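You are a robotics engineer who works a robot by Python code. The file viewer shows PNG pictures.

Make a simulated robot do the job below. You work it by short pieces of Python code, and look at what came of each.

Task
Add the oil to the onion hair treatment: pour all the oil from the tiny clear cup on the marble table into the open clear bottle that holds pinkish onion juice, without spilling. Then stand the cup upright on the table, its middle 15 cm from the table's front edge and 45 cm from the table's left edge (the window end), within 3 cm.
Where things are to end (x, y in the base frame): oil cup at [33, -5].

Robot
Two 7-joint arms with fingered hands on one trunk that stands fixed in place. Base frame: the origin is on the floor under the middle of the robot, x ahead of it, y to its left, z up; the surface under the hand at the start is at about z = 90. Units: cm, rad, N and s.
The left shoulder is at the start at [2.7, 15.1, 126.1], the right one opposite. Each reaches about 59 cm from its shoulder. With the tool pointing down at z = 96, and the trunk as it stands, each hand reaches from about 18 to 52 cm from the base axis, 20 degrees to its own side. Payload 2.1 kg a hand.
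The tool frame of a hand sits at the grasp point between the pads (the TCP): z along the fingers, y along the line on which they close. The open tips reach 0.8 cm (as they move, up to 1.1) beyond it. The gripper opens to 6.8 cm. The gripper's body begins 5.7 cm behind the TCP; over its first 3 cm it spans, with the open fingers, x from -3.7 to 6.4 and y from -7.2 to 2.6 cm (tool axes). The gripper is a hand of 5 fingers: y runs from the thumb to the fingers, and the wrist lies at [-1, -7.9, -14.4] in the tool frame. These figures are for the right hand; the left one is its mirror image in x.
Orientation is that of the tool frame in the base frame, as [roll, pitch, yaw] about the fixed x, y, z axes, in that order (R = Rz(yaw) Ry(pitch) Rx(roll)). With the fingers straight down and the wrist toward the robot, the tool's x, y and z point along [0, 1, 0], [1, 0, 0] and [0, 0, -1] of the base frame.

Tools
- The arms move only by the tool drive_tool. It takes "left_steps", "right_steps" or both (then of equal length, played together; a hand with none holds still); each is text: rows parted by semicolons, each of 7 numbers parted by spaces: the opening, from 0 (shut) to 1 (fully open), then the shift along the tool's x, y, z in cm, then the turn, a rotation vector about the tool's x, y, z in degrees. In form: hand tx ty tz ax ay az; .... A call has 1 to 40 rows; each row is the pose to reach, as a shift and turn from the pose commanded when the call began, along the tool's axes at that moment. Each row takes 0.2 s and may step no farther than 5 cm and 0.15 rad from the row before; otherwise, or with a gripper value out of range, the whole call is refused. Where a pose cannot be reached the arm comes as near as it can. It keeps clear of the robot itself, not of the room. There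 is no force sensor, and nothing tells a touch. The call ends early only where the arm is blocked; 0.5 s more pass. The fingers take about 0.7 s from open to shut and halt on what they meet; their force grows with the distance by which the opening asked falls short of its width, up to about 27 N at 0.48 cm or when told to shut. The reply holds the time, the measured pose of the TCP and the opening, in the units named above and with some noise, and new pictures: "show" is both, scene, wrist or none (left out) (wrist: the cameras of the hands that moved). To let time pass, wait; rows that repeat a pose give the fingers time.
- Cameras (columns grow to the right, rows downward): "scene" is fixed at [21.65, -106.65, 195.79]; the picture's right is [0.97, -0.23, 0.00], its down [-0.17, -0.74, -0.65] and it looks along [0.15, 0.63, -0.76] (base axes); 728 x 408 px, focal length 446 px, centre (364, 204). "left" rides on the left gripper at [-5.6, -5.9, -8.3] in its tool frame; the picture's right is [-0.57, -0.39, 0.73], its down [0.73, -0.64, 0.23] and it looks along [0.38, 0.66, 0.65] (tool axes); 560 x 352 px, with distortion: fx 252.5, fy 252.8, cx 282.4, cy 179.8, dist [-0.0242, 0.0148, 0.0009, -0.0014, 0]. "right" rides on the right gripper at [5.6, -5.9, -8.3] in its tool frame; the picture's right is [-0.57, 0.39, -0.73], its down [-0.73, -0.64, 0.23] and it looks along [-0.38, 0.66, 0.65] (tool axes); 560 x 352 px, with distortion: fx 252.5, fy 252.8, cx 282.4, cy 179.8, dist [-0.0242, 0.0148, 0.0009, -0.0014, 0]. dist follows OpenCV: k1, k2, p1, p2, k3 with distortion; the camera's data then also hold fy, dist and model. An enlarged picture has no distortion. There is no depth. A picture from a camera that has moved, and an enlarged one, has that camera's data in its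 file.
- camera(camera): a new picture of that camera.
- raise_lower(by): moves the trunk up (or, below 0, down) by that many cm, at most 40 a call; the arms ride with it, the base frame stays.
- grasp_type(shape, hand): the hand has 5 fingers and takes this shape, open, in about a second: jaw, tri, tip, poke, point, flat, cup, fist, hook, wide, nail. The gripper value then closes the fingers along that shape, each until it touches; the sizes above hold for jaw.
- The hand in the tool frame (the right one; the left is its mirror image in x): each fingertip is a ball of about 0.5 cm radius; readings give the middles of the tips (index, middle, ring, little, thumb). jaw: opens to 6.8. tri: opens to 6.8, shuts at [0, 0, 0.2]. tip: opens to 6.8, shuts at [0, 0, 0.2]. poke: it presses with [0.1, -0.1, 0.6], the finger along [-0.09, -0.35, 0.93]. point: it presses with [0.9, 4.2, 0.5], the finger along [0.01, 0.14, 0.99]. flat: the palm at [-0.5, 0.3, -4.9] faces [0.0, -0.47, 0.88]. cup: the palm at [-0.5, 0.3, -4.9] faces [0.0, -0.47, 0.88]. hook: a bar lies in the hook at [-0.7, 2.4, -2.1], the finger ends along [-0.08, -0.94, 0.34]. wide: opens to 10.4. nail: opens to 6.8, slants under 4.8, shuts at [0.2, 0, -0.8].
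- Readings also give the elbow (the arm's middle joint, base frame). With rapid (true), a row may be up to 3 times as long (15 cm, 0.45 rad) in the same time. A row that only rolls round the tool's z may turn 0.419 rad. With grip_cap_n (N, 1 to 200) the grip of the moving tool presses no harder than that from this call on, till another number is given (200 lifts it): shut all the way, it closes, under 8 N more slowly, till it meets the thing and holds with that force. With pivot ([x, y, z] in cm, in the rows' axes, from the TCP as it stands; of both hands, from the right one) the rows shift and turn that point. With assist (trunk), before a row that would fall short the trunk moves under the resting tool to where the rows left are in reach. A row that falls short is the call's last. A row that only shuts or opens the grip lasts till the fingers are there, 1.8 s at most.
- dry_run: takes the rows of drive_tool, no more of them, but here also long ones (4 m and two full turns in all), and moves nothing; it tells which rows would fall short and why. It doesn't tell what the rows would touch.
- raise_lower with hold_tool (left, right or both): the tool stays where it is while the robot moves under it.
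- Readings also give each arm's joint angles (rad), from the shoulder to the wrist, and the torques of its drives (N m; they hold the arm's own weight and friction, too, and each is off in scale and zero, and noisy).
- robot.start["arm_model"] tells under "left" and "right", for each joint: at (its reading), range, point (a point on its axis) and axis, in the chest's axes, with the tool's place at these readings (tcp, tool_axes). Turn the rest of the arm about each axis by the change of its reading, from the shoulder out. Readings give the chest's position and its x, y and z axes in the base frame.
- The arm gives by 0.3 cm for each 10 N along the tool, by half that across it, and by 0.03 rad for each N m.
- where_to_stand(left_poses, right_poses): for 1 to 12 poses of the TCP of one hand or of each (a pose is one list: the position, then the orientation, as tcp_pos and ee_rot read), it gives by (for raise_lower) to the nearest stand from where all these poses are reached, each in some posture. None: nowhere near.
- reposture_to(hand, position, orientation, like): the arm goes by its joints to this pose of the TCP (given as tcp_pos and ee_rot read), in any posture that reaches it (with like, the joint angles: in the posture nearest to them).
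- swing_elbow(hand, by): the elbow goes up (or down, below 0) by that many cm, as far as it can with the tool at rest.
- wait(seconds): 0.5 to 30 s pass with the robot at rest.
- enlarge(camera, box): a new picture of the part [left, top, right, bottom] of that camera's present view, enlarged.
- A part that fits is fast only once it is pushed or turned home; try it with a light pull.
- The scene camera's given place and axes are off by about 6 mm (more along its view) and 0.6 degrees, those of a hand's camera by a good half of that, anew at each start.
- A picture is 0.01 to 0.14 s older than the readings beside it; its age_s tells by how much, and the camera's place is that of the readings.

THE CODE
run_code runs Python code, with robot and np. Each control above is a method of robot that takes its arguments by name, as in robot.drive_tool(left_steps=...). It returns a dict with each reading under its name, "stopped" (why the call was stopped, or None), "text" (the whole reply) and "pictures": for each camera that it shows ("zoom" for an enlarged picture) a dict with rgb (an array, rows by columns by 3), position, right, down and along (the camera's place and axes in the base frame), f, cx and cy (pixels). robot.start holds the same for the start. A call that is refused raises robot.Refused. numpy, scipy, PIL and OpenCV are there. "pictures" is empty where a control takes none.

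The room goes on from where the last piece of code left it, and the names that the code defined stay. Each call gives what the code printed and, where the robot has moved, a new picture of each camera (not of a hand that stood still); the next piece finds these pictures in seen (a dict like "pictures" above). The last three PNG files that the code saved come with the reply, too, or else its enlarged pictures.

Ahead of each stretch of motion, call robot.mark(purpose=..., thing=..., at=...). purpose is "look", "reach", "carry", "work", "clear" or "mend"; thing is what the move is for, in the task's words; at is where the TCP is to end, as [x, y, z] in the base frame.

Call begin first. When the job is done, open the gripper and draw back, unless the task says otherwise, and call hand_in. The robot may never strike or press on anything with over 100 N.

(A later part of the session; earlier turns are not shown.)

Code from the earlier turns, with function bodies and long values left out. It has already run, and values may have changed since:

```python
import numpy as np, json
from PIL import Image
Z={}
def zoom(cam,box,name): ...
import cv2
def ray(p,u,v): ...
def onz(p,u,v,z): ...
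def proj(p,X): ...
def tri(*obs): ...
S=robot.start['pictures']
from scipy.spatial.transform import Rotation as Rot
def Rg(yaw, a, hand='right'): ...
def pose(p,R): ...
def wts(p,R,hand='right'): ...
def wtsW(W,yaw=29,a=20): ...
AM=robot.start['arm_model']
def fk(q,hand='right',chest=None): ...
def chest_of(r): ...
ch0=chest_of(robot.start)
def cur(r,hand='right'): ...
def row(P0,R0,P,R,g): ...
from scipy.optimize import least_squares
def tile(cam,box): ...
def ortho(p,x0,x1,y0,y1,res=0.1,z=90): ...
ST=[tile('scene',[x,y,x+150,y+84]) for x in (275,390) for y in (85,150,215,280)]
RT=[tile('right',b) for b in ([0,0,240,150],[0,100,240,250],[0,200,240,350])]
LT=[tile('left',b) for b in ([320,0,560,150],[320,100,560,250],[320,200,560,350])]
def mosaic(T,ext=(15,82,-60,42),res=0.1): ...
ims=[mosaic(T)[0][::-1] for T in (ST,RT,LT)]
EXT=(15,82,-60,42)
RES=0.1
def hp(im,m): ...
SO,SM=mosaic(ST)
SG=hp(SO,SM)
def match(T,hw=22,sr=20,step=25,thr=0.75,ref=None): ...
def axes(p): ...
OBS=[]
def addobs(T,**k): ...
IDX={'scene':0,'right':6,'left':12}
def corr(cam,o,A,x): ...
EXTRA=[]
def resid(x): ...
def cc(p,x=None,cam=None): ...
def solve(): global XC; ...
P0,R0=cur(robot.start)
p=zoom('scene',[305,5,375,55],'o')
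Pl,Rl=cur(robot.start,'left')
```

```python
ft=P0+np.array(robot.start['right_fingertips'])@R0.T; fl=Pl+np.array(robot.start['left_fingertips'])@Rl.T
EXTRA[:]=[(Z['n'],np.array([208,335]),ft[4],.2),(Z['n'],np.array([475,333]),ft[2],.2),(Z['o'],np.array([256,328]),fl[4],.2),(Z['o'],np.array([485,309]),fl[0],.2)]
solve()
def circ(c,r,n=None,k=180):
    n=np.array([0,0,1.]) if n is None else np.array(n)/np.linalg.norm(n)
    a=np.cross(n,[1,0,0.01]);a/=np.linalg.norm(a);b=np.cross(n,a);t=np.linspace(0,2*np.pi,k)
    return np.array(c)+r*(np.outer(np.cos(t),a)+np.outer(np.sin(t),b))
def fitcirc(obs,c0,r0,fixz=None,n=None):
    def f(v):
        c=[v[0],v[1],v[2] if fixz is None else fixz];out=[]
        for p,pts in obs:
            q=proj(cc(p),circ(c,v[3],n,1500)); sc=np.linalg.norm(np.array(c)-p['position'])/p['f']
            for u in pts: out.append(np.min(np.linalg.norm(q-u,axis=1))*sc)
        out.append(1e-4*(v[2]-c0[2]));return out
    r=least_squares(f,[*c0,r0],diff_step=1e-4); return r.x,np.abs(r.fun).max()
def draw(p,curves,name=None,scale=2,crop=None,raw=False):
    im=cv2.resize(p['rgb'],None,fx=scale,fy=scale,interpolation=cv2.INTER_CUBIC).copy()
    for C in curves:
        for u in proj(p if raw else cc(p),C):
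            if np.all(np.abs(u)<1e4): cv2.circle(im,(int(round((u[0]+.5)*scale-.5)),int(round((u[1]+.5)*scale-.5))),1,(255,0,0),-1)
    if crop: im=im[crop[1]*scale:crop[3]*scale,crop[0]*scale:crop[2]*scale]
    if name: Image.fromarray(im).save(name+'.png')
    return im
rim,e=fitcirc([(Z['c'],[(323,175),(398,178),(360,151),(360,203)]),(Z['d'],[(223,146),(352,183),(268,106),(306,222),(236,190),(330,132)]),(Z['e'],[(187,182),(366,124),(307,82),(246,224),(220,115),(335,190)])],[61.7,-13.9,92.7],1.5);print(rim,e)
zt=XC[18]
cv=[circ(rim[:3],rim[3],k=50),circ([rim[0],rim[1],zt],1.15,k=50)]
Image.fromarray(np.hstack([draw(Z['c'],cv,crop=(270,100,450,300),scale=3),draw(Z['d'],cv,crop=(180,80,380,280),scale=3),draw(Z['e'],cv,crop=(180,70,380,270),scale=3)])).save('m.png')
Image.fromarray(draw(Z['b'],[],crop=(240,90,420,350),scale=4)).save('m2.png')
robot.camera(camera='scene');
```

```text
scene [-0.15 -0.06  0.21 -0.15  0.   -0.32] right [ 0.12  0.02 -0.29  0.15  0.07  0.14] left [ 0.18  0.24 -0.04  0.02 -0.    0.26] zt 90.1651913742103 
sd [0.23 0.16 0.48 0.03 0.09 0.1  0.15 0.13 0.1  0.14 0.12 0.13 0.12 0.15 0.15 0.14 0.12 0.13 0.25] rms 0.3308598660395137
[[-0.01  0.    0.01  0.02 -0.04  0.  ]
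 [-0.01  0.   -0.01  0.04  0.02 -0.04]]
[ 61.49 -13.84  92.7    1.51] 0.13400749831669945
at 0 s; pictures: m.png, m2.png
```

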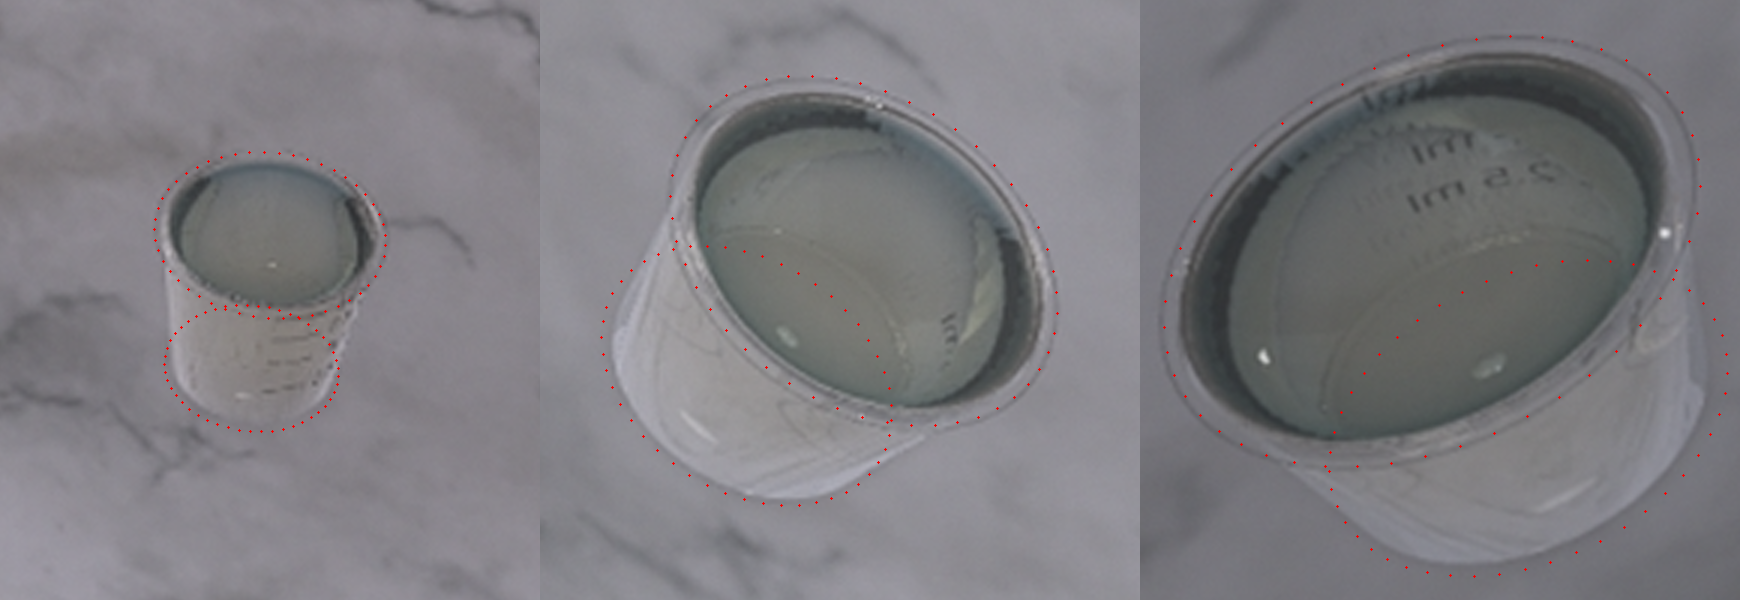

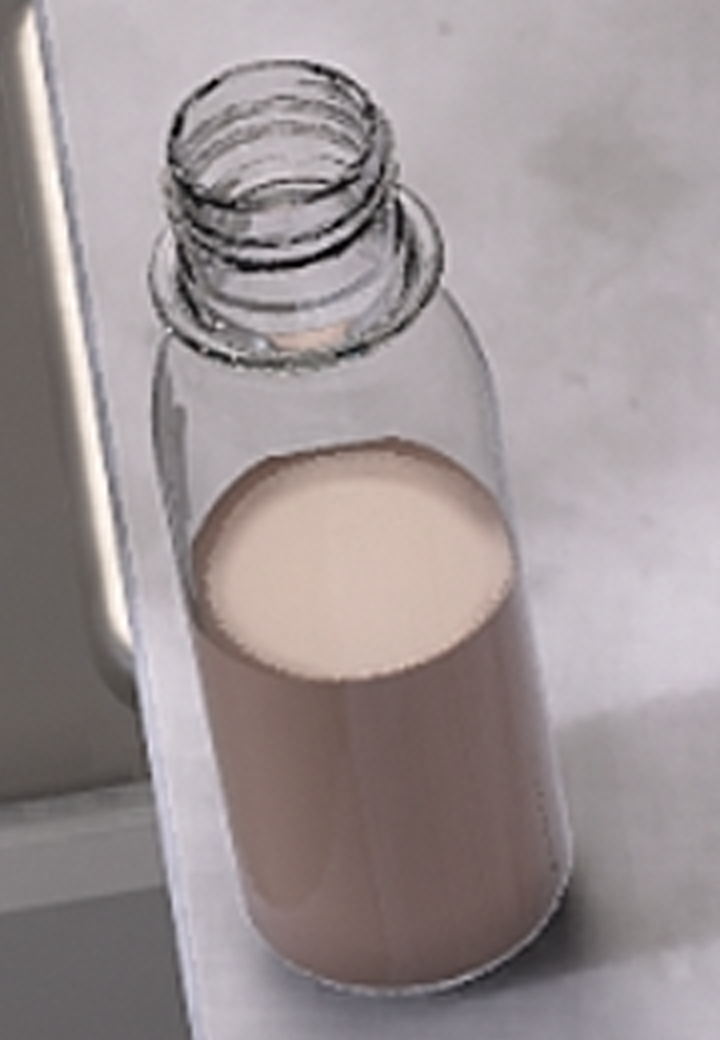

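```python
cv_=lambda L:[(240+(u+.5)/4-.5,90+(v+.5)/4-.5) for u,v in L]
base,e=fitcirc([(Z['b'],cv_([(390,994),(572,860),(247,915),(300,972),(480,975),(548,920)]))],[20.9,-10.2,zt],1.7,fixz=zt+.15);print(base,e)
for z in (100,100.5,101,101.5):
    m,e=fitcirc([(Z['b'],cv_([(167,150),(389,128),(275,59),(270,212),(195,88),(360,80),(360,178)]))],[20.9,-10.2,z],1.1,fixz=z);print(z,m,e)
print('pump',tri((cc(Z['g']),314,205),(cc(Z['f']),160,187)),tri((cc(Z['g']),281,218),(cc(Z['f']),113,241)),tri((cc(Z['g']),362,183),(cc(Z['f']),228,108)))
print('tube end',onz(cc(Z['g']),130,308,zt+.2),onz(cc(Z['i']),0,212,zt+.5))
print('funnel',onz(cc(Z['h']),211,373,zt),tri((cc(Z['h']),207,316),(cc(S['left'],cam='left'),509,320)))
print('spray',onz(cc(Z['h']),368,280,zt),tri((cc(Z['h']),366,143),(cc(S['left'],cam='left'),369,263)))
for uv in [(243,40),(262,180),(293,390)]: print('front edge',onz(cc(Z['b']),*uv,zt))
for uv in [(100,127),(400,88),(655,54)]: print('left edge',onz(cc(Z['h']),*uv,zt))
```

```text
[ 20.66 -10.97  90.17   1.74] 0.015576259570344982
100 [ 20.68  -9.58 100.     1.1 ] 0.02483426159918421
100.5 [ 20.69 -10.08 100.5    1.1 ] 0.02486261401336195
101 [ 20.69 -10.59 101.     1.09] 0.024735506365225292
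101.5 [ 20.7  -11.09 101.5    1.09] 0.024399649900268675
pump (array([ 36.85, -12.07,  91.39]), [0.05, 0.05]) (array([ 35.29, -12.6 ,  91.5 ]), [0.05, 0.05]) (array([ 39.18, -11.28,  91.41]), [0.02, 0.02])
tube end [ 28.23 -15.25  90.37] [ 31.33 -14.31  90.67]
funnel [33.    7.14 90.17] (array([33.09,  6.94, 96.03]), [0.01, 0.01])
spray [46.93 15.04 90.17] (array([ 46.55,  14.29, 103.88]), [0.23, 0.23])
front edge [18.29  6.36 90.17]
front edge [18.18 -2.65 90.17]
front edge [ 18.15 -14.98  90.17]
left edge [28.76 39.68 90.17]
left edge [55.14 39.51 90.17]
left edge [78.54 39.48 90.17]
at 0 s; pictures: none, as the robot has not moved
```

```python
robot.mark(purpose='reach',thing='oil cup',at=[61.3,-13.9,91.8])
r=robot.grasp_type(shape='tri',hand='right'); print(r['text']); LAST=r
p=zoom('scene',[300,60,370,115],'n2');p['cam']='scene'
p=zoom('right',[180,110,420,340],'n3');p['cam']='right'
```

```text
t: 0.9
left_tcp_pos: [40.81, 3.92, 131.73]
left_ee_rot: [-3.14, 0.0, 1.571]
left_width: 6.76
left_shape: jaw
left_fingertips: [[-0.41, 3.81, 0.17], [0.72, 3.92, 0.31], [1.81, 3.93, 0.0], [2.87, 3.66, -1.18], [0.0, -3.89, 0.07]]
left_joint angles: [1.784, 0.147, -0.785, 1.236, 0.834, -1.99, 0.733]
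left_joint torques: [7.07, -0.59, 1.38, 0.86, -0.11, 0.18, 0.11]
left_elbow: [23.91, 16.57, 131.87]
right_tcp_pos: [32.72, -26.12, 135.34]
right_ee_rot: [-3.138, -0.001, 1.573]
right_width: 6.43
right_shape: tri
right_fingertips: [[0.57, 3.76, 0.25], [-0.64, 3.88, 0.34], [-1.53, -0.5, -3.45], [-2.41, -0.63, -3.6], [0.0, -3.93, 0.15]]
right_joint angles: [1.969, 0.977, -0.866, 1.496, 1.36, -2.019, 0.414]
right_joint torques: [4.13, -1.2, 1.38, -0.03, -0.07, 0.17, 0.02]
right_elbow: [15.14, -32.12, 132.55]
trunk travel left (down, up): [-50.0, 40.4]
chest position: [1.31, -0.2, 126.07]
chest axes: [[0.9993, 0.0001, -0.0368], [-0.0001, 1.0, 0.0014], [0.0368, -0.0014, 0.9993]]
n2 (408, 728, 3) {'position': array([  21.65, -106.65,  195.79]), 'right': array([ 0.97, -0.23,  0.  ]), 'down': array([-0.17, -0.74, -0.65]), 'along': array([ 0.15,  0.63, -0.76]), 'f': 3308.5, 'cx': 579.1, 'cy': 1068.2, 'age_s': 0.087}
n3 (350, 560, 3) {'position': array([ 26.93, -20.61, 143.62]), 'right': array([ 0.39, -0.57,  0.73]), 'down': array([-0.64, -0.73, -0.23]), 'along': array([ 0.66, -0.38, -0.65]), 'f': 381.1, 'cx': 252.5, 'cy': 106.2, 'age_s': 0.034}
at 1 s; pictures: scene, right, n2.png, n3.png
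```

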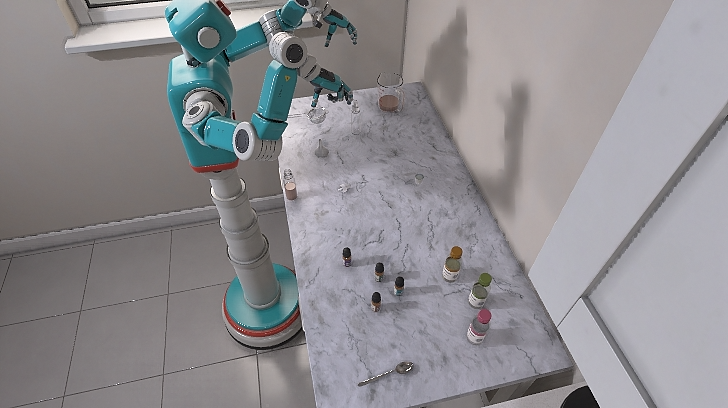

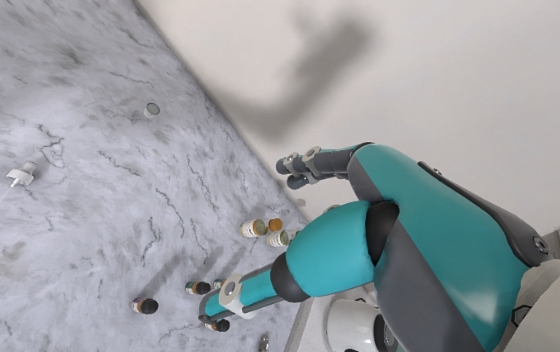

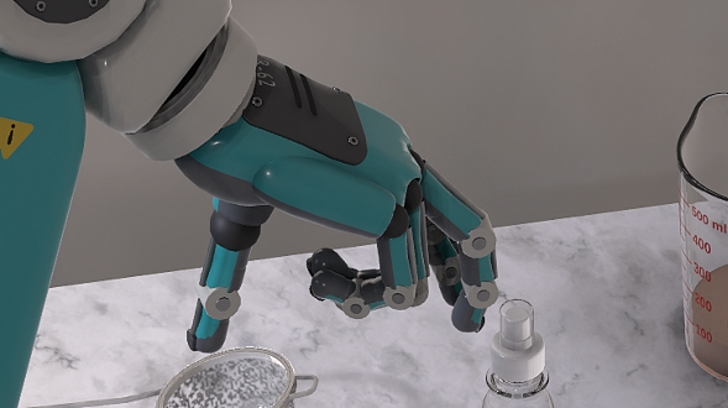

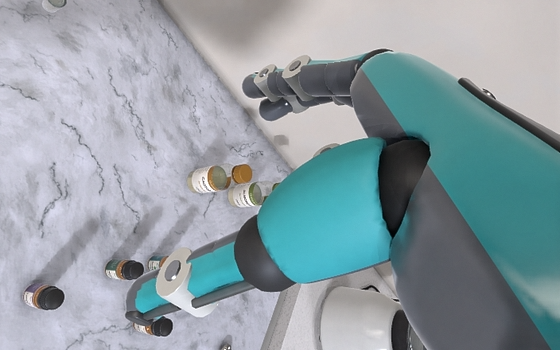

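```python
def chest_at(by):
    dx=np.interp(-by,[0,10,20,30,40],[0,.7,1.64,2.97,4.6]); pit=0.0369+dx/35.5
    return np.array([1.31+dx,-0.2,126.07+by]),Rot.from_euler('y',pit).as_matrix()
def swivel(pts,hand):
    s,e,w=pts[1],pts[3],pts[5]; n=(w-s)/np.linalg.norm(w-s); v=e-s-n*((e-s)@n)
    out=np.cross(n,[0,0,1.])*(1 if hand=='right' else -1); out/=np.linalg.norm(out); up=np.array([0,0,1.])-n*n[2];up/=np.linalg.norm(up)
    return np.degrees(np.arctan2(v@up,v@out))
def ik(P,R,q0,hand,ch,sw=None,wq=0.02):
    rg=np.array(AM[hand]['range']);q0=np.clip(q0,rg[:,0]+1e-3,rg[:,1]-1e-3)
    def f(q):
        p,Rt,pts,_=fk(q,hand,ch); o=[p-P,20*Rot.from_matrix(R.T@Rt).as_rotvec(),wq*(q-q0)]
        if sw is not None: o.append([0.01*((swivel(pts,hand)-sw+180)%360-180)])
        return np.concatenate(o)
    r=least_squares(f,q0,bounds=(rg[:,0],rg[:,1])); p,Rt,pts,_=fk(r.x,hand,ch)
    return r.x,float(np.linalg.norm(r.fun[:6])),pts
qR=np.array(LAST['right_joint angles']);qL=np.array(LAST['left_joint angles'])
print('swivel now',swivel(fk(qR,'right',ch0)[2],'right'),swivel(fk(qL,'left',ch0)[2],'left'))
print('cup grasp')
for by in (-26,-29):
  for a in (35,40):
    for sw in (-30,0,30):
        q,e,pts=ik(np.array([61.4,-13.9,91.7]),Rg(33,a),qR,'right',chest_at(by),sw); print(by,a,sw,q,round(e,2),pts[3],pts[5])
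print('bottle grasp')
for by in (0,-14):
  for chi in (-90,-105,-120):
    for sw in (-30,0,):
        q,e,pts=ik(np.array([20.66,-10.97,95.5]),Rg(chi,18,'left'),qL,'left',chest_at(by),sw); print(by,chi,sw,q,round(e,2),pts[3],pts[5])
```

```text
swivel now -43.70943878103362 -36.120274620306176
cup grasp
-26 35 -30 [ 1.5   0.23 -1.03  0.62  0.44 -0.77  1.88] 0.0 [ 26.88 -17.95  97.55] [ 46.73 -13.98  99.14]
-26 35 0 [ 1.65  0.27 -1.57  0.62  0.78 -0.67  2.08] 0.0 [ 26.93 -18.48  99.52] [ 46.73 -13.98  99.14]
-26 35 30 [ 1.8   0.23 -2.11  0.62  1.15 -0.54  2.25] 0.0 [ 26.95 -17.95 101.5 ] [ 46.73 -13.98  99.14]
-26 40 -30 [ 1.58  0.14 -1.04  0.42  0.53 -0.77  1.73] 0.0 [ 27.16 -15.92  99.15] [ 47.31 -13.61 100.19]
-26 40 0 [ 1.68  0.16 -1.57  0.42  0.94 -0.69  1.86] 0.0 [ 27.17 -16.17 100.07] [ 47.31 -13.61 100.19]
-26 40 30 [ 1.78  0.14 -2.1   0.42  1.4  -0.59  1.93] 0.0 [ 27.15 -15.93 100.99] [ 47.32 -13.61 100.19]
-29 35 -30 [ 1.57  0.26 -1.02  0.7   0.48 -0.86  1.86] 0.0 [ 27.27 -18.65  95.7 ] [ 46.73 -13.98  99.14]
-29 35 0 [ 1.74  0.31 -1.57  0.7   0.83 -0.75  2.06] 0.0 [ 27.16 -19.3   98.08] [ 46.73 -13.98  99.14]
-29 35 30 [ 1.91  0.26 -2.11  0.7   1.2  -0.6   2.21] 0.0 [ 27.01 -18.67 100.46] [ 46.73 -13.98  99.14]
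-29 40 -30 [ 1.63  0.18 -1.03  0.53  0.54 -0.88  1.73] 0.0 [ 27.51 -16.93  97.12] [ 47.31 -13.61 100.19]
-29 40 0 [ 1.76  0.22 -1.57  0.53  0.95 -0.79  1.87] 0.0 [ 27.41 -17.34  98.62] [ 47.31 -13.61 100.19]
-29 40 30 [ 1.89  0.18 -2.1   0.53  1.4  -0.66  1.95] 0.0 [ 27.28 -16.95 100.12] [ 47.32 -13.61 100.19]
bottle grasp
0 -90 -30 [ 0.36  0.43 -1.54  1.73 -1.14 -0.53  3.  ] 0.03 [  9.55  21.75 106.19] [12.74  3.   99.03]
0 -90 0 [ 0.37  0.43 -1.55  1.73 -1.13 -0.54  3.  ] 0.08 [  9.74  21.77 106.26] [12.75  3.   99.08]
0 -105 -30 [ 0.34  0.44 -1.35  1.66 -1.19 -0.08  3.  ] 0.03 [  9.59  22.18 106.35] [16.62  4.58 99.03]
0 -105 0 [ 0.35  0.45 -1.37  1.67 -1.18 -0.09  3.  ] 0.08 [  9.83  22.25 106.46] [16.62  4.57 99.09]
0 -120 -30 [ 0.53  0.42 -1.44  1.52  2.56 -0.22 -0.66] 0.0 [ 13.09  21.73 107.77] [20.8   5.1  98.99]
0 -120 0 [ 0.59  0.43 -1.53  1.52  2.86 -0.2  -0.91] 0.01 [ 13.96  21.81 108.32] [20.81  5.11 99.  ]
-14 -90 -30 [ 0.87  0.46 -1.75  2.41 -0.47 -1.12  2.61] 0.0 [18.43 22.44 97.25] [12.73  3.01 99.  ]
-14 -90 0 [ 1.26  0.32 -2.09  2.41 -0.48 -1.31  3.  ] 0.0 [ 23.31  19.9  102.96] [12.73  3.01 99.  ]
-14 -105 -30 [ 0.78  0.58 -1.51  2.35 -0.11 -0.66  2.27] 0.0 [16.89 24.82 97.2 ] [16.62  4.58 99.  ]
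-14 -105 0 [ 1.31  0.48 -2.03  2.35 -0.48 -0.81  2.98] 0.0 [ 22.83  23.17 104.38] [16.62  4.58 98.99]
-14 -120 -30 [ 0.76  0.58 -1.34  2.2   0.72 -0.42  1.49] 0.0 [16.9  24.97 97.31] [20.79  5.1  99.  ]
-14 -120 0 [ 1.29  0.56 -1.9   2.2  -0.39 -0.32  2.87] 0.0 [ 22.19  24.61 104.51] [20.78  5.1  99.  ]
at 1 s; pictures: none, as the robot has not moved
```

```python
A0=36
def liptool(a=A0,h=1.5,lon=0.2):
    u=np.array([np.cos(np.radians(a)),0,-np.sin(np.radians(a))]);f=np.array([np.sin(np.radians(a)),0,np.cos(np.radians(a))])
    return u*(2.55-h)+f*(lon+1.45)
rgR=np.array(AM['right']['range'])
def marg(q,hand='right'):
    rg=np.array(AM[hand]['range']);return np.minimum(q-rg[:,0],rg[:,1]-q)
for by in (-14,-5):
 for M in ([36,-2,108],[32,-2,110]):
  for psi in (50,70,90):
   for sw in (-30,0):
    q=np.array([0.9,0.8,-1.2,1.6,0.4,-0.7,2.0]);log=[]
    for t in range(0,126,25):
        R=Rg(psi,A0+t);P=np.array(M)+[0,0,1.5]-R@liptool()
        q,e,pts=ik(P,R,q,'right',chest_at(by),sw);log.append((q,e,pts))
    print(by,M,psi,sw,'err %.2f'%max(l[1] for l in log),'marg',np.min([marg(l[0]) for l in log],0),'j6',np.array([l[0][5] for l in log]),'el',log[0][2][3],log[-1][2][3])
```

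```text
-14 [36, -2, 108] 50 -30 err 5.82 marg [0.66 0.   0.09 0.07 0.88 0.   0.74] j6 [-1.91 -2.01 -2.01 -2.01 -2.01 -2.01] el [ 22.48 -24.66 105.29] [ 20.35  -5.12 122.56]
-14 [36, -2, 108] 50 0 err 5.82 marg [0.66 0.   0.08 0.07 0.88 0.   0.31] j6 [-1.63 -1.84 -2.01 -2.01 -2.01 -2.01] el [ 21.67 -27.76 114.42] [ 20.35  -5.12 122.56]
-14 [36, -2, 108] 70 -30 err 2.17 marg [0.69 0.   0.28 0.14 1.25 0.   1.04] j6 [-1.41 -1.88 -2.01 -2.01 -2.01 -2.01] el [ 19.53 -29.03 105.39] [ 20.36  -4.79 122.22]
-14 [36, -2, 108] 70 0 err 2.17 marg [0.69 0.   0.28 0.14 1.25 0.   0.67] j6 [-1.05 -1.46 -1.87 -2.01 -2.01 -2.01] el [ 18.06 -31.72 114.36] [ 20.36  -4.79 122.22]
-14 [36, -2, 108] 90 -30 err 0.03 marg [0.71 0.12 0.51 0.37 1.54 0.   1.54] j6 [-1.07 -1.56 -2.01 -2.01 -2.01 -2.01] el [ 18.35 -30.44 105.84] [ 21.07  -6.81 122.88]
-14 [36, -2, 108] 90 0 err 0.02 marg [0.71 0.12 0.51 0.37 1.48 0.   1.34] j6 [-0.63 -1.12 -1.61 -2.01 -2.01 -2.01] el [ 16.86 -32.69 114.25] [ 21.06  -6.8  122.88]
-14 [32, -2, 110] 50 -30 err 5.21 marg [0.45 0.   0.11 0.   0.68 0.   0.45] j6 [-2.01 -2.01 -2.01 -2.01 -2.01 -2.01] el [ 23.57 -24.8  111.28] [ 17.88  -5.07 125.64]
-14 [32, -2, 110] 50 0 err 5.21 marg [0.45 0.   0.11 0.   0.68 0.   0.27] j6 [-1.81 -1.99 -2.01 -2.01 -2.01 -2.01] el [ 22.28 -26.45 115.92] [ 17.88  -5.07 125.64]
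-14 [32, -2, 110] 70 -30 err 1.80 marg [0.48 0.   0.3  0.   1.04 0.   0.93] j6 [-1.58 -2.01 -2.01 -2.01 -2.01 -2.01] el [ 20.06 -29.09 106.98] [ 17.75  -4.76 125.54]
-14 [32, -2, 110] 70 0 err 1.80 marg [0.48 0.   0.3  0.   1.04 0.   0.62] j6 [-1.18 -1.58 -2.   -2.01 -2.01 -2.01] el [ 17.23 -32.18 115.62] [ 17.75  -4.76 125.54]
-14 [32, -2, 110] 90 -30 err 0.03 marg [0.51 0.12 0.53 0.17 1.31 0.   1.39] j6 [-1.17 -1.68 -2.01 -2.01 -2.01 -2.01] el [ 17.6  -31.46 106.81] [ 18.46  -6.83 126.2 ]
-14 [32, -2, 110] 90 0 err 0.02 marg [0.51 0.12 0.53 0.17 1.31 0.   1.2 ] j6 [-0.7  -1.21 -1.72 -2.01 -2.01 -2.01] el [ 14.91 -33.8  115.48] [ 18.45  -6.82 126.2 ]
-5 [36, -2, 108] 50 -30 err 5.35 marg [1.01 0.   0.12 0.12 1.11 0.   0.71] j6 [-1.62 -2.01 -2.01 -2.01 -2.01 -2.01] el [ 17.82 -26.34 109.15] [ 22.09  -5.06 125.79]
-5 [36, -2, 108] 50 0 err 5.35 marg [1.01 0.   0.12 0.12 1.11 0.   0.21] j6 [-1.53 -1.73 -1.96 -2.01 -2.01 -2.01] el [ 20.88 -27.74 118.1 ] [ 22.09  -5.06 125.79]
-5 [36, -2, 108] 70 -30 err 2.21 marg [1.04 0.   0.29 0.19 1.43 0.   1.08] j6 [-1.14 -1.67 -2.01 -2.01 -2.01 -2.01] el [ 15.1  -29.38 109.36] [ 22.05  -4.79 125.36]
-5 [36, -2, 108] 70 0 err 2.21 marg [1.04 0.   0.29 0.19 1.43 0.   0.55] j6 [-0.95 -1.35 -1.74 -2.01 -2.01 -2.01] el [ 17.48 -31.51 118.15] [ 22.05  -4.79 125.37]
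-5 [36, -2, 108] 90 -30 err 0.03 marg [1.04 0.08 0.43 0.4  1.7  0.   1.69] j6 [-0.85 -1.37 -1.83 -2.01 -2.01 -2.01] el [ 14.9  -30.08 110.05] [ 22.61  -6.13 125.84]
-5 [36, -2, 108] 90 0 err 0.02 marg [1.04 0.08 0.43 0.4  1.7  0.   1.24] j6 [-0.47 -0.98 -1.47 -1.89 -2.01 -2.01] el [ 16.45 -32.38 118.28] [ 22.61  -6.12 125.85]
-5 [32, -2, 110] 50 -30 err 4.53 marg [0.81 0.   0.14 0.   0.9  0.   0.52] j6 [-1.85 -2.01 -2.01 -2.01 -2.01 -2.01] el [ 19.06 -24.77 109.38] [ 20.81  -5.03 129.35]
-5 [32, -2, 110] 50 0 err 4.53 marg [0.81 0.   0.13 0.   0.9  0.   0.2 ] j6 [-1.73 -1.89 -2.01 -2.01 -2.01 -2.01] el [ 21.74 -26.51 118.43] [ 20.81  -5.03 129.35]
-5 [32, -2, 110] 70 -30 err 1.93 marg [0.82 0.   0.29 0.   1.18 0.   1.02] j6 [-1.29 -1.86 -2.01 -2.01 -2.01 -2.01] el [ 14.78 -29.94 109.74] [ 20.66  -4.78 129.35]
-5 [32, -2, 110] 70 0 err 1.93 marg [0.82 0.   0.29 0.   1.18 0.   0.54] j6 [-1.08 -1.49 -1.88 -2.01 -2.01 -2.01] el [ 16.67 -32.28 118.75] [ 20.66  -4.78 129.36]
-5 [32, -2, 110] 90 -30 err 0.03 marg [0.83 0.06 0.43 0.18 1.43 0.   1.54] j6 [-0.96 -1.51 -2.01 -2.01 -2.01 -2.01] el [ 13.43 -31.31 110.33] [ 20.98  -5.67 129.73]
-5 [32, -2, 110] 90 0 err 0.02 marg [0.83 0.05 0.43 0.18 1.43 0.   1.08] j6 [-0.58 -1.09 -1.6  -2.01 -2.01 -2.01] el [ 14.6  -33.79 119.3 ] [ 20.97  -5.66 129.73]
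at 1 s; pictures: none, as the robot has not moved
```

```python
def pourR(psi,beta,t,dpsi=0,a=A0):
    R=Rg(psi,a); l=np.radians(psi+beta); ax=np.array([-np.sin(l),np.cos(l),0])
    return Rot.from_euler('z',np.radians(dpsi)).as_matrix()@Rot.from_rotvec(ax*np.radians(t)).as_matrix()@R
def liptool(beta,a=A0,h=1.5,lon=0.2):
    u=np.array([np.cos(np.radians(a)),0,-np.sin(np.radians(a))]);f=np.array([np.sin(np.radians(a)),0,np.cos(np.radians(a))])
    return u*(2.55-h)+f*lon+1.45*(f*np.cos(np.radians(beta))+np.array([0,-1,0])*np.sin(np.radians(beta)))
for by in (-14,-5):
 for M in ([38,-4,106],):
  for beta in (20,35):
   for psi in (65,80,95):
    for k in (0,0.2):
     q=np.array([0.9,0.8,-1.2,1.6,0.4,-0.7,2.0]);log=[]
     for t in range(0,126,25):
        R=pourR(psi,beta,t,k*t);P=np.array(M)+[0,0,1.5]-R@liptool(beta)
        q,e,pts=ik(P,R,q,'right',chest_at(by),-25);log.append((q,e,pts,P+R@[5.6,-5.9,-8.3]))
     print(by,beta,psi,k,'err %.2f'%max(l[1] for l in log),'marg',np.min([marg(l[0]) for l in log],0),'j6',np.array([l[0][5] for l in log]),'el',log[-1][2][3],'cam',log[-1][3])
```

```text
-14 20 65 0 err 0.03 marg [0.77 0.21 0.42 0.21 1.8  0.   0.99] j6 [-1.29 -1.72 -2.01 -2.01 -2.01 -2.01] el [ 22.37  -8.76 122.01] cam [ 31.98   5.03 105.03]
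-14 20 65 0.2 err 0.04 marg [0.93 0.56 0.65 0.21 2.08 0.   0.99] j6 [-1.29 -1.61 -1.9  -2.01 -2.01 -2.01] el [ 24.4  -16.17 119.74] cam [ 28.73   1.64 105.03]
-14 20 80 0 err 0.04 marg [0.82 0.4  0.54 0.37 1.86 0.   1.38] j6 [-1.01 -1.42 -1.81 -2.01 -2.01 -2.01] el [ 23.46 -12.8  121.68] cam [ 29.85   3.17 105.03]
-14 20 80 0.2 err 0.00 marg [1.54 0.74 1.37 0.26 1.86 0.07 1.38] j6 [-1.01 -1.34 -1.63 -1.84 -1.94 -1.87] el [ 23.95 -20.11 104.63] cam [ 27.58  -0.95 105.03]
-14 20 95 0 err 0.01 marg [1.53 0.61 1.36 0.38 1.43 0.   1.88] j6 [-0.9  -1.2  -1.54 -1.84 -2.01 -2.01] el [ 24.35 -17.27 104.36] cam [ 28.27   0.81 105.03]
-14 20 95 0.2 err 0.00 marg [1.55 0.94 1.45 0.13 1.43 0.37 1.88] j6 [-0.9  -1.15 -1.38 -1.56 -1.64 -1.55] el [ 22.26 -24.35 104.33] cam [ 27.15  -3.75 105.03]
-14 35 65 0 err 0.05 marg [0.76 0.38 0.39 0.23 2.18 0.   1.  ] j6 [-1.28 -1.64 -1.93 -2.01 -2.01 -2.01] el [ 22.95 -12.61 122.61] cam [ 29.9    2.13 103.55]
-14 35 65 0.2 err 0.00 marg [1.64 0.86 1.34 0.16 2.18 0.19 1.  ] j6 [-1.28 -1.52 -1.72 -1.81 -1.78 -1.59] el [ 22.12 -23.24 102.88] cam [ 28.07  -1.87 103.55]
-14 35 80 0 err 0.00 marg [1.65 0.75 1.29 0.24 1.86 0.13 1.38] j6 [-1.   -1.31 -1.6  -1.81 -1.88 -1.8 ] el [ 23.26 -20.39 103.13] cam [ 28.59  -0.18 103.55]
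-14 35 80 0.2 err 0.00 marg [1.67 1.05 1.48 0.09 1.86 0.55 1.38] j6 [-1.   -1.22 -1.38 -1.46 -1.42 -1.2 ] el [ 19.58 -27.32 102.7 ] cam [ 27.86  -4.51 103.55]
-14 35 95 0 err 0.00 marg [1.68 0.96 1.38 0.13 1.43 0.46 1.89] j6 [-0.89 -1.07 -1.27 -1.46 -1.55 -1.47] el [ 21.37 -24.66 102.79] cam [ 27.92  -2.74 103.55]
-14 35 95 0.2 err 0.00 marg [1.68 1.2  1.66 0.12 1.43 0.9  1.89] j6 [-0.89 -1.02 -1.09 -1.1  -1.   -0.74] el [ 16.85 -30.24 102.78] cam [ 28.34  -7.12 103.55]
-5 20 65 0 err 0.04 marg [1.11 0.13 0.29 0.3  1.94 0.   0.99] j6 [-1.03 -1.5  -1.88 -2.01 -2.01 -2.01] el [ 23.45  -7.43 124.42] cam [ 31.98   5.03 105.03]
-5 20 65 0.2 err 0.00 marg [1.79 0.62 1.13 0.3  2.35 0.01 0.99] j6 [-1.03 -1.39 -1.7  -1.91 -1.99 -1.94] el [ 21.95 -17.45 109.93] cam [ 28.73   1.64 105.03]
-5 20 80 0 err 0.02 marg [1.79 0.49 1.23 0.38 2.09 0.   1.46] j6 [-0.77 -1.21 -1.61 -1.91 -2.01 -2.01] el [ 21.35 -14.58 108.75] cam [ 29.85   3.17 105.03]
-5 20 80 0.2 err 0.00 marg [1.83 0.81 1.16 0.36 2.09 0.27 1.46] j6 [-0.77 -1.12 -1.43 -1.65 -1.74 -1.68] el [ 20.66 -21.46 109.39] cam [ 27.58  -0.95 105.03]
-5 20 95 0 err 0.00 marg [1.83 0.68 1.13 0.38 1.52 0.14 1.96] j6 [-0.71 -1.   -1.34 -1.65 -1.83 -1.87] el [ 21.62 -18.76 109.72] cam [ 28.27   0.81 105.03]
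-5 20 95 0.2 err 0.00 marg [1.88 1.   1.26 0.26 1.52 0.59 2.09] j6 [-0.71 -0.95 -1.18 -1.35 -1.42 -1.32] el [ 18.43 -25.43 109.1 ] cam [ 27.15  -3.75 105.03]
-5 35 65 0 err 0.00 marg [1.87 0.61 1.07 0.29 2.12 0.03 0.99] j6 [-1.02 -1.4  -1.72 -1.91 -1.97 -1.92] el [ 21.3  -17.27 108.87] cam [ 29.9    2.13 103.55]
-5 35 65 0.2 err 0.00 marg [1.93 0.93 1.16 0.29 2.13 0.41 0.99] j6 [-1.02 -1.29 -1.49 -1.6  -1.57 -1.42] el [ 18.5  -24.11 108.16] cam [ 28.07  -1.87 103.55]
-5 35 80 0 err 0.00 marg [1.92 0.8  1.1  0.29 2.09 0.32 1.46] j6 [-0.77 -1.08 -1.38 -1.6  -1.69 -1.65] el [ 19.95 -21.38 108.35] cam [ 28.59  -0.18 103.55]
-5 35 80 0.2 err 0.00 marg [1.92 1.1  1.33 0.24 2.09 0.78 1.46] j6 [-0.77 -0.99 -1.15 -1.23 -1.18 -0.99] el [ 15.71 -27.6  108.04] cam [ 27.86  -4.51 103.55]
-5 35 95 0 err 0.00 marg [2.   1.   1.2  0.25 1.52 0.69 1.98] j6 [-0.71 -0.85 -1.05 -1.23 -1.32 -1.28] el [ 17.63 -25.39 108.1 ] cam [ 27.92  -2.74 103.55]
-5 35 95 0.2 err 0.00 marg [1.78 1.21 1.56 0.28 1.52 1.13 2.09] j6 [-0.71 -0.81 -0.87 -0.87 -0.75 -0.51] el [ 13.25 -29.71 108.09] cam [ 28.34  -7.12 103.55]
at 1 s; pictures: none, as the robot has not moved
```

```python
robot.mark(purpose='reach',thing='bottle of onion juice',at=[20.7,-11,95.5])
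r=robot.raise_lower(by=-8); LAST=r; print(r['text'])
RT=[tile('right',b) for b in ([0,0,240,150],[0,100,240,250],[0,200,240,350])]
LT=[tile('left',b) for b in ([320,0,560,150],[320,100,560,250],[320,200,560,350])]
addobs(RT);addobs(LT);solve()
```

```text
t: 2.5
left_tcp_pos: [40.74, 4.09, 123.96]
left_ee_rot: [-3.14, 0.0, 1.571]
left_width: 6.76
left_shape: jaw
left_fingertips: [[-0.41, 3.81, 0.17], [0.72, 3.92, 0.31], [1.81, 3.93, 0.0], [2.87, 3.66, -1.18], [0.0, -3.89, 0.07]]
left_joint angles: [1.782, 0.147, -0.752, 1.286, 0.815, -2.028, 0.744]
left_joint torques: [6.37, -0.01, 1.16, 0.91, -0.17, 0.28, 0.12]
left_elbow: [24.44, 16.69, 123.57]
right_tcp_pos: [32.8, -26.16, 127.32]
right_ee_rot: [-3.14, -0.001, 1.573]
right_width: 6.43
right_shape: tri
right_fingertips: [[0.57, 3.76, 0.25], [-0.64, 3.88, 0.34], [-1.67, -0.45, -3.63], [-2.39, -0.56, -4.02], [0.0, -3.93, 0.15]]
right_joint angles: [2.005, 1.007, -0.89, 1.534, 1.396, -2.012, 0.438]
right_joint torques: [3.78, -0.96, 1.31, 0.1, -0.09, 0.22, -0.01]
right_elbow: [15.08, -32.52, 124.98]
trunk travel left (down, up): [-42.0, 48.4]
chest position: [1.7, -0.16, 118.39]
chest axes: [[0.9982, 0.0001, -0.0593], [0.0, 1.0, 0.0013], [0.0593, -0.0013, 0.9982]]
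right 208
left 156
scene [-0.17  0.02 -0.06 -0.16  0.02 -0.31] right [ 0.17  0.03 -0.33  0.21  0.12  0.13] left [ 0.12  0.3   0.02 -0.03 -0.    0.29] zt 90.00792708434503 
sd [0.23 0.15 0.42 0.02 0.09 0.1  0.15 0.12 0.09 0.12 0.09 0.11 0.1  0.14 0.14 0.12 0.1  0.11 0.21] rms 0.3462560386604535
[[ 0.    0.02 -0.05  0.04  0.03 -0.04]
 [-0.02 -0.03 -0.02 -0.01 -0.02 -0.06]
 [-0.01 -0.02  0.06 -0.02 -0.09  0.05]
 [ 0.01  0.03  0.01  0.06  0.05  0.02]]
at 2 s; pictures: scene, right, left, 447_zoom.png, 448_zoom.png, 449_zoom.png
```

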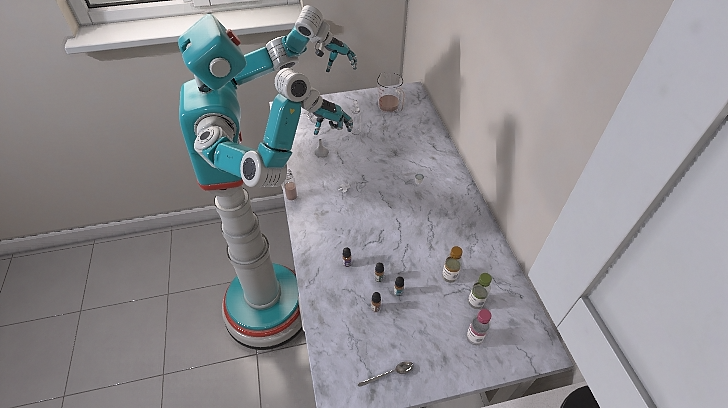

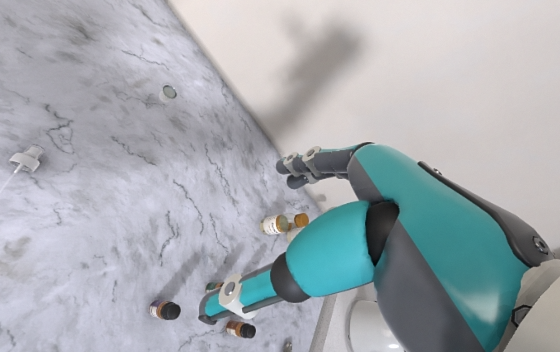

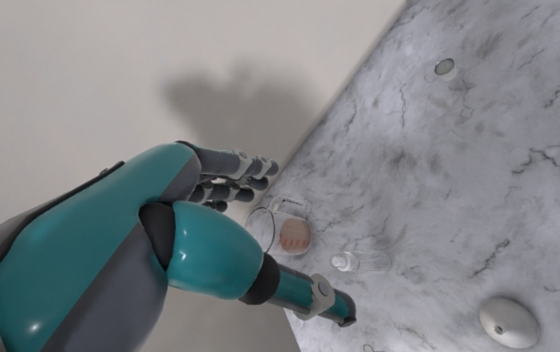

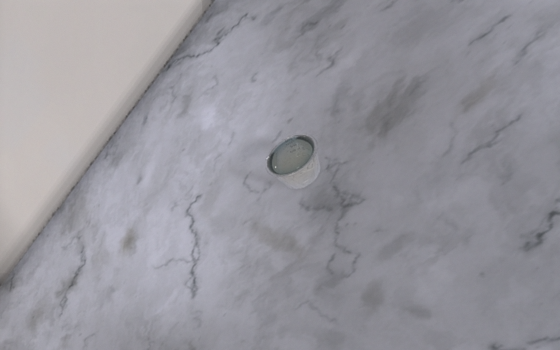

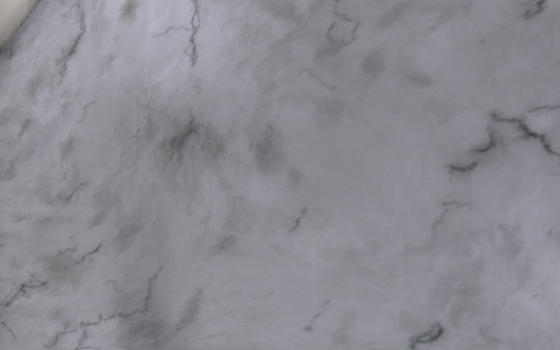

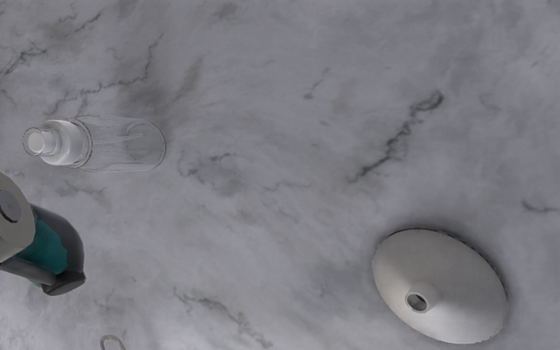

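```python
from scipy.spatial.transform import Slerp
from scipy.interpolate import CubicSpline, PchipInterpolator
zt=XC[18]
base,e=fitcirc([(Z['b'],cv_([(390,994),(572,860),(247,915),(300,972),(480,975),(548,920)]))],[20.9,-10.2,zt],1.7,fixz=zt+.15);print('bottle',base)
print('cup',fitcirc([(Z['c'],[(323,175),(398,178),(360,151),(360,203)]),(Z['d'],[(223,146),(352,183),(268,106),(306,222),(236,190),(330,132)]),(Z['e'],[(187,182),(366,124),(307,82),(246,224),(220,115),(335,190)])],[61.7,-13.9,92.7],1.5))
def ease(n):
    s=np.arange(1,n+1)/n; return 0.35*s+0.65*(0.5-0.5*np.cos(np.pi*s))
def path(keys,n,ts=None,ez=True):
    # keys: list of (P,R,g); smooth curve through them
    Ps=np.array([k[0] for k in keys],float);Rs=Rot.from_matrix([k[1] for k in keys]);gs=[k[2] for k in keys]
    if ts is None:
        d=np.maximum(np.linalg.norm(np.diff(Ps,axis=0),axis=1),30*(Rs[:-1].inv()*Rs[1:]).magnitude())+1e-3; ts=np.r_[0,np.cumsum(d)]/d.sum()
    s=np.clip(ease(n) if ez else np.arange(1,n+1)/n,0,1); ts=np.array(ts,float);ts[-1]=1
    Pi=PchipInterpolator(ts,Ps)(s);Ri=Slerp(ts,Rs)(s).as_matrix();gi=np.interp(s,ts,gs)
    return list(zip(Pi,Ri,gi))
def rows(pth,P0,R0):
    pp,rp=P0,R0;mx=[0,0]
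    for P,R,g in pth:
        mx=[max(mx[0],np.linalg.norm(P-pp)),max(mx[1],Rot.from_matrix(rp.T@R).magnitude())];pp,rp=P,R
    print('rows',len(pth),'max step %.2f cm %.3f rad'%tuple(mx))
    return '; '.join(row(P0,R0,P,R,g) for P,R,g in pth)
def sim(pth,hand,r=None,every=2,sw=None):
    r=r or LAST; q=np.array(r[hand+'_joint angles']);ch=chest_of(r)
    for i,(P,R,g) in enumerate(pth):
        q,e,pts=ik(P,R,q,hand,ch,sw)
        if i%every==every-1 or i==len(pth)-1: print(i,P,'q',q,'e %.2f'%e,'el',pts[3],'wr',pts[5],'sw %.0f'%swivel(pts,hand))
def brief(r):
    print('t',r.get('t'),'stopped',r['stopped'])
    for h in('left','right'):
        P,R=cur(r,h);print(h,P,'rot',r[h+'_ee_rot'],'w',r[h+'_width'],'q',r[h+'_joint angles'],'el',r[h+'_elbow'])
    print('chest',r['chest position'],r['chest axes'][2])
    ex=[l for l in r['text'].split('\n') if not l.startswith(('t:','left_','right_','chest','trunk tr'))]
    if ex: print(ex)
CHI=-105;AL=18
RL=Rg(CHI,AL,'left');hL=np.array([np.cos(np.radians(CHI)),np.sin(np.radians(CHI)),0])
BOT=np.array([base[0],base[1],zt])
GL=BOT+[0,0,5.4]+0.1*hL
Pl,Rl=cur(LAST,'left');Pr,Rr=cur(LAST,'right')
preL=GL-6*hL+[0,0,1.5]
pl=path([(Pl,Rl,1),(np.array([29,0.5,107.]),Rg(-102,38,'left'),1),(preL,RL,1)],15)
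RG=Rg(33,A0)
pr=path([(Pr,Rr,1),(np.array([56.5,-14,117.]),RG,0.85)],15)
sim(pl,'left');sim(pr,'right')
sl,sr=rows(pl,Pl,Rl),rows(pr,Pr,Rr)
print(robot.dry_run(left_steps=sl,right_steps=sr)['text'])
zoom('scene',[255,70,375,170],'a2');
```

```text
bottle [ 20.63 -10.93  90.01   1.75]
cup (array([ 61.63, -13.78,  92.52,   1.51]), np.float64(0.11274663274005207))
1 [ 39.59   4.03 122.33] q [ 1.67  0.2  -0.7   1.43  0.86 -2.01  0.82] e 0.00 el [ 24.76  17.9  121.29] wr [ 31.89   6.63 136.63] sw -42
3 [ 37.56   3.69 119.42] q [ 1.46  0.28 -0.58  1.7   0.93 -1.99  0.96] e 0.00 el [ 24.6   19.77 116.94] wr [ 30.24   8.94 133.18] sw -49
5 [ 34.74   2.87 115.36] q [ 1.16  0.34 -0.45  2.01  0.98 -1.89  1.08] e 0.00 el [ 22.87  21.4  110.89] wr [ 28.05  11.33 127.77] sw -56
7 [ 31.44   1.58 110.56] q [ 0.76  0.38 -0.34  2.26  0.98 -1.67  1.1 ] e 0.00 el [ 18.29  22.4  104.13] wr [ 25.55  13.12 120.69] sw -61
9 [ 28.09   0.01 105.67] q [ 0.33  0.37 -0.28  2.37  0.96 -1.37  0.97] e 0.00 el [11.09 22.37 99.14] wr [ 23.02  13.75 113.15] sw -65
11 [ 25.04  -2.44 101.18] q [ 0.02  0.33 -0.33  2.34  0.94 -1.09  0.78] e 0.00 el [ 4.86 21.32 97.29] wr [ 20.55  12.41 106.64] sw -69
13 [22.83 -4.57 97.91] q [-0.13  0.3  -0.41  2.23  1.01 -0.88  0.58] e 0.00 el [ 1.47 20.49 97.06] wr [ 18.7   10.84 101.87] sw -74
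14 [22.16 -5.23 96.91] q [-0.17  0.29 -0.43  2.19  1.05 -0.82  0.5 ] e 0.00 el [ 0.73 20.27 97.08] wr [ 18.13  10.32 100.41] sw -76
1 [ 34.57 -25.25 126.55] q [ 1.94  0.99 -0.9   1.52  1.35 -1.91  0.52] e 0.00 el [ 15.65 -32.23 124.09] wr [ 26.1  -26.63 140.58] sw -39
3 [ 37.56 -23.72 125.25] q [ 1.86  0.96 -0.91  1.53  1.29 -1.78  0.7 ] e 0.00 el [ 16.52 -31.86 123.12] wr [ 28.09 -25.53 138.57] sw -36
5 [ 41.44 -21.73 123.56] q [ 1.76  0.91 -0.92  1.53  1.18 -1.62  0.94] e 0.00 el [ 17.84 -31.06 121.87] wr [ 30.69 -23.82 135.83] sw -32
7 [ 45.73 -19.53 121.69] q [ 1.67  0.82 -0.95  1.49  1.02 -1.47  1.21] e 0.00 el [ 19.54 -29.58 120.47] wr [ 33.65 -21.53 132.67] sw -29
9 [ 49.88 -17.39 119.88] q [ 1.59  0.69 -0.97  1.39  0.83 -1.33  1.47] e 0.00 el [ 21.39 -27.34 119.16] wr [ 36.67 -18.91 129.56] sw -28
11 [ 53.37 -15.61 118.36] q [ 1.55  0.55 -0.99  1.23  0.66 -1.22  1.69] e 0.00 el [ 22.96 -24.64 118.24] wr [ 39.37 -16.44 126.95] sw -28
13 [ 55.78 -14.37 117.31] q [ 1.54  0.43 -1.01  1.06  0.55 -1.13  1.84] e 0.00 el [ 23.97 -22.17 117.88] wr [ 41.33 -14.59 125.18] sw -29
14 [ 56.5 -14.  117. ] q [ 1.54  0.39 -1.01  1.    0.51 -1.1   1.88] e 0.00 el [ 24.24 -21.29 117.85] wr [ 41.94 -14.01 124.66] sw -29
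rows 15 max step 3.09 cm 0.126 rad
rows 15 max step 2.61 cm 0.123 rad
every row is in reach
left fingertips at the last pose, as now bent (base frame): [[25.6, -6.5, 97.1], [25.7, -6.3, 96.0], [25.9, -5.7, 95.1], [26.1, -4.2, 94.5], [18.2, -4.3, 96.7]]
right fingertips at the last pose, as now bent (base frame): [[58.8, -16.8, 117.4], [58.4, -17.2, 116.4], [52.8, -15.5, 117.9], [52.1, -15.9, 117.5], [54.3, -10.6, 117.0]]
a2 (408, 728, 3) {'position': array([  21.65, -106.65,  195.79]), 'right': array([ 0.97, -0.23,  0.  ]), 'down': array([-0.17, -0.74, -0.65]), 'along': array([ 0.15,  0.63, -0.76]), 'f': 1819.7, 'cx': 563.9, 'cy': 546.7, 'age_s': 0.067}
at 2 s; pictures: scene, a2.png
```

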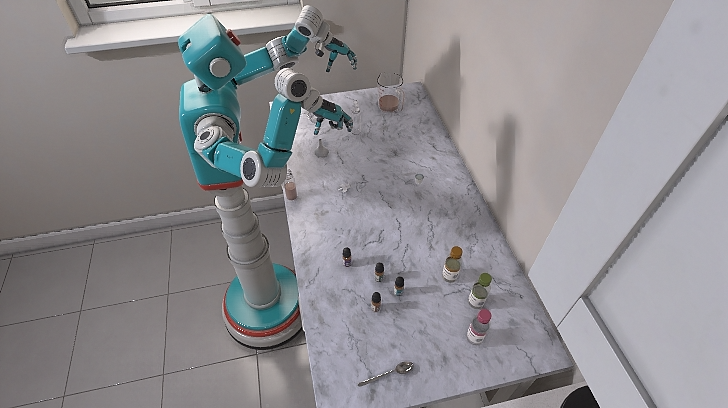

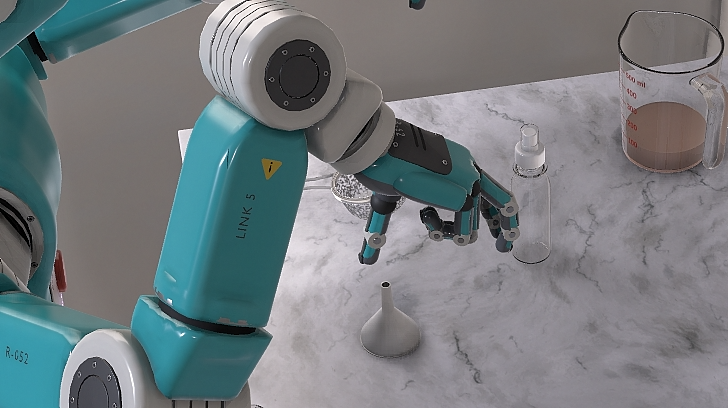

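```python
robot.mark(purpose='reach',thing='bottle of onion juice',at=[float(v) for v in preL])
r=robot.drive_tool(left_steps=sl,right_steps=sr);LAST=r;brief(r)
print('swivel',[swivel(fk(r[h+'_joint angles'],h,chest_of(r))[2],h) for h in('left','right')])
```

```text
t 6.5 stopped None
left [22.06 -5.09 96.64] rot [3.138, 1.258, 1.305] w 6.76 q [0.056, 0.621, -0.775, 2.222, 0.89, -0.466, 0.911] el [5.26, 26.23, 99.33]
right [ 56.25 -13.89 117.11] rot [3.138, -0.941, 0.581] w 5.72 q [1.58, 0.438, -1.094, 1.079, 0.569, -1.127, 1.936] el [24.11, -22.1, 117.92]
chest [1.68, 0.11, 117.97] [0.06, 0.0, 0.9982]
["left joints allow a turn about the tool's z of: [0.175, -2.269]", "right joints allow a turn about the tool's z of: [0.524, -1.745]"]
swivel [np.float64(-50.37077778355048), np.float64(-24.20745189102104)]
at 7 s; pictures: scene, right, left
```

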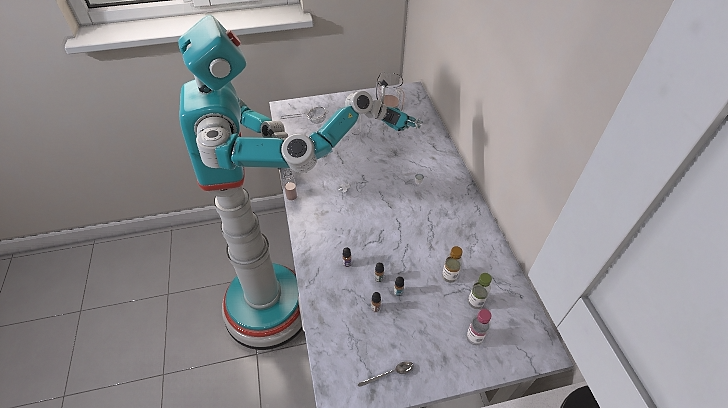

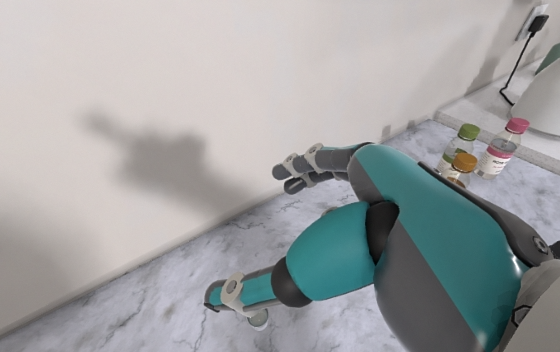

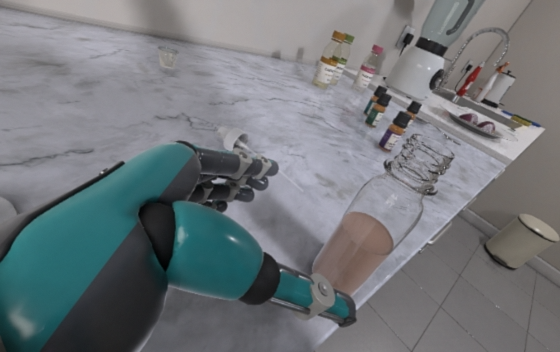

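```python
p=tile('left',[270,100,500,330]);Z['bl']=p
cv=[circ([base[0],base[1],zt+.15],1.75,k=40),circ([base[0],base[1],101.25],1.1,k=40),circ([base[0],base[1],95.4],1.75,k=40)]
draw(p,cv,'m1',scale=3,crop=(100,0,460,350))
p=tile('left',[148,43,188,73]);Z['cl']=p
CUP=np.array([61.63,-13.78,92.52])
draw(p,[circ(CUP,1.5,k=40),circ([*CUP[:2],zt],1.05,k=30)],'m2',scale=2)
p=tile('right',[230,295,290,335]);Z['cr']=p
draw(p,[circ(CUP,1.5,k=40),circ([*CUP[:2],zt],1.05,k=30)],'m3',scale=2);
```

```text
at 7 s; pictures: m1.png, m2.png, m3.png
```

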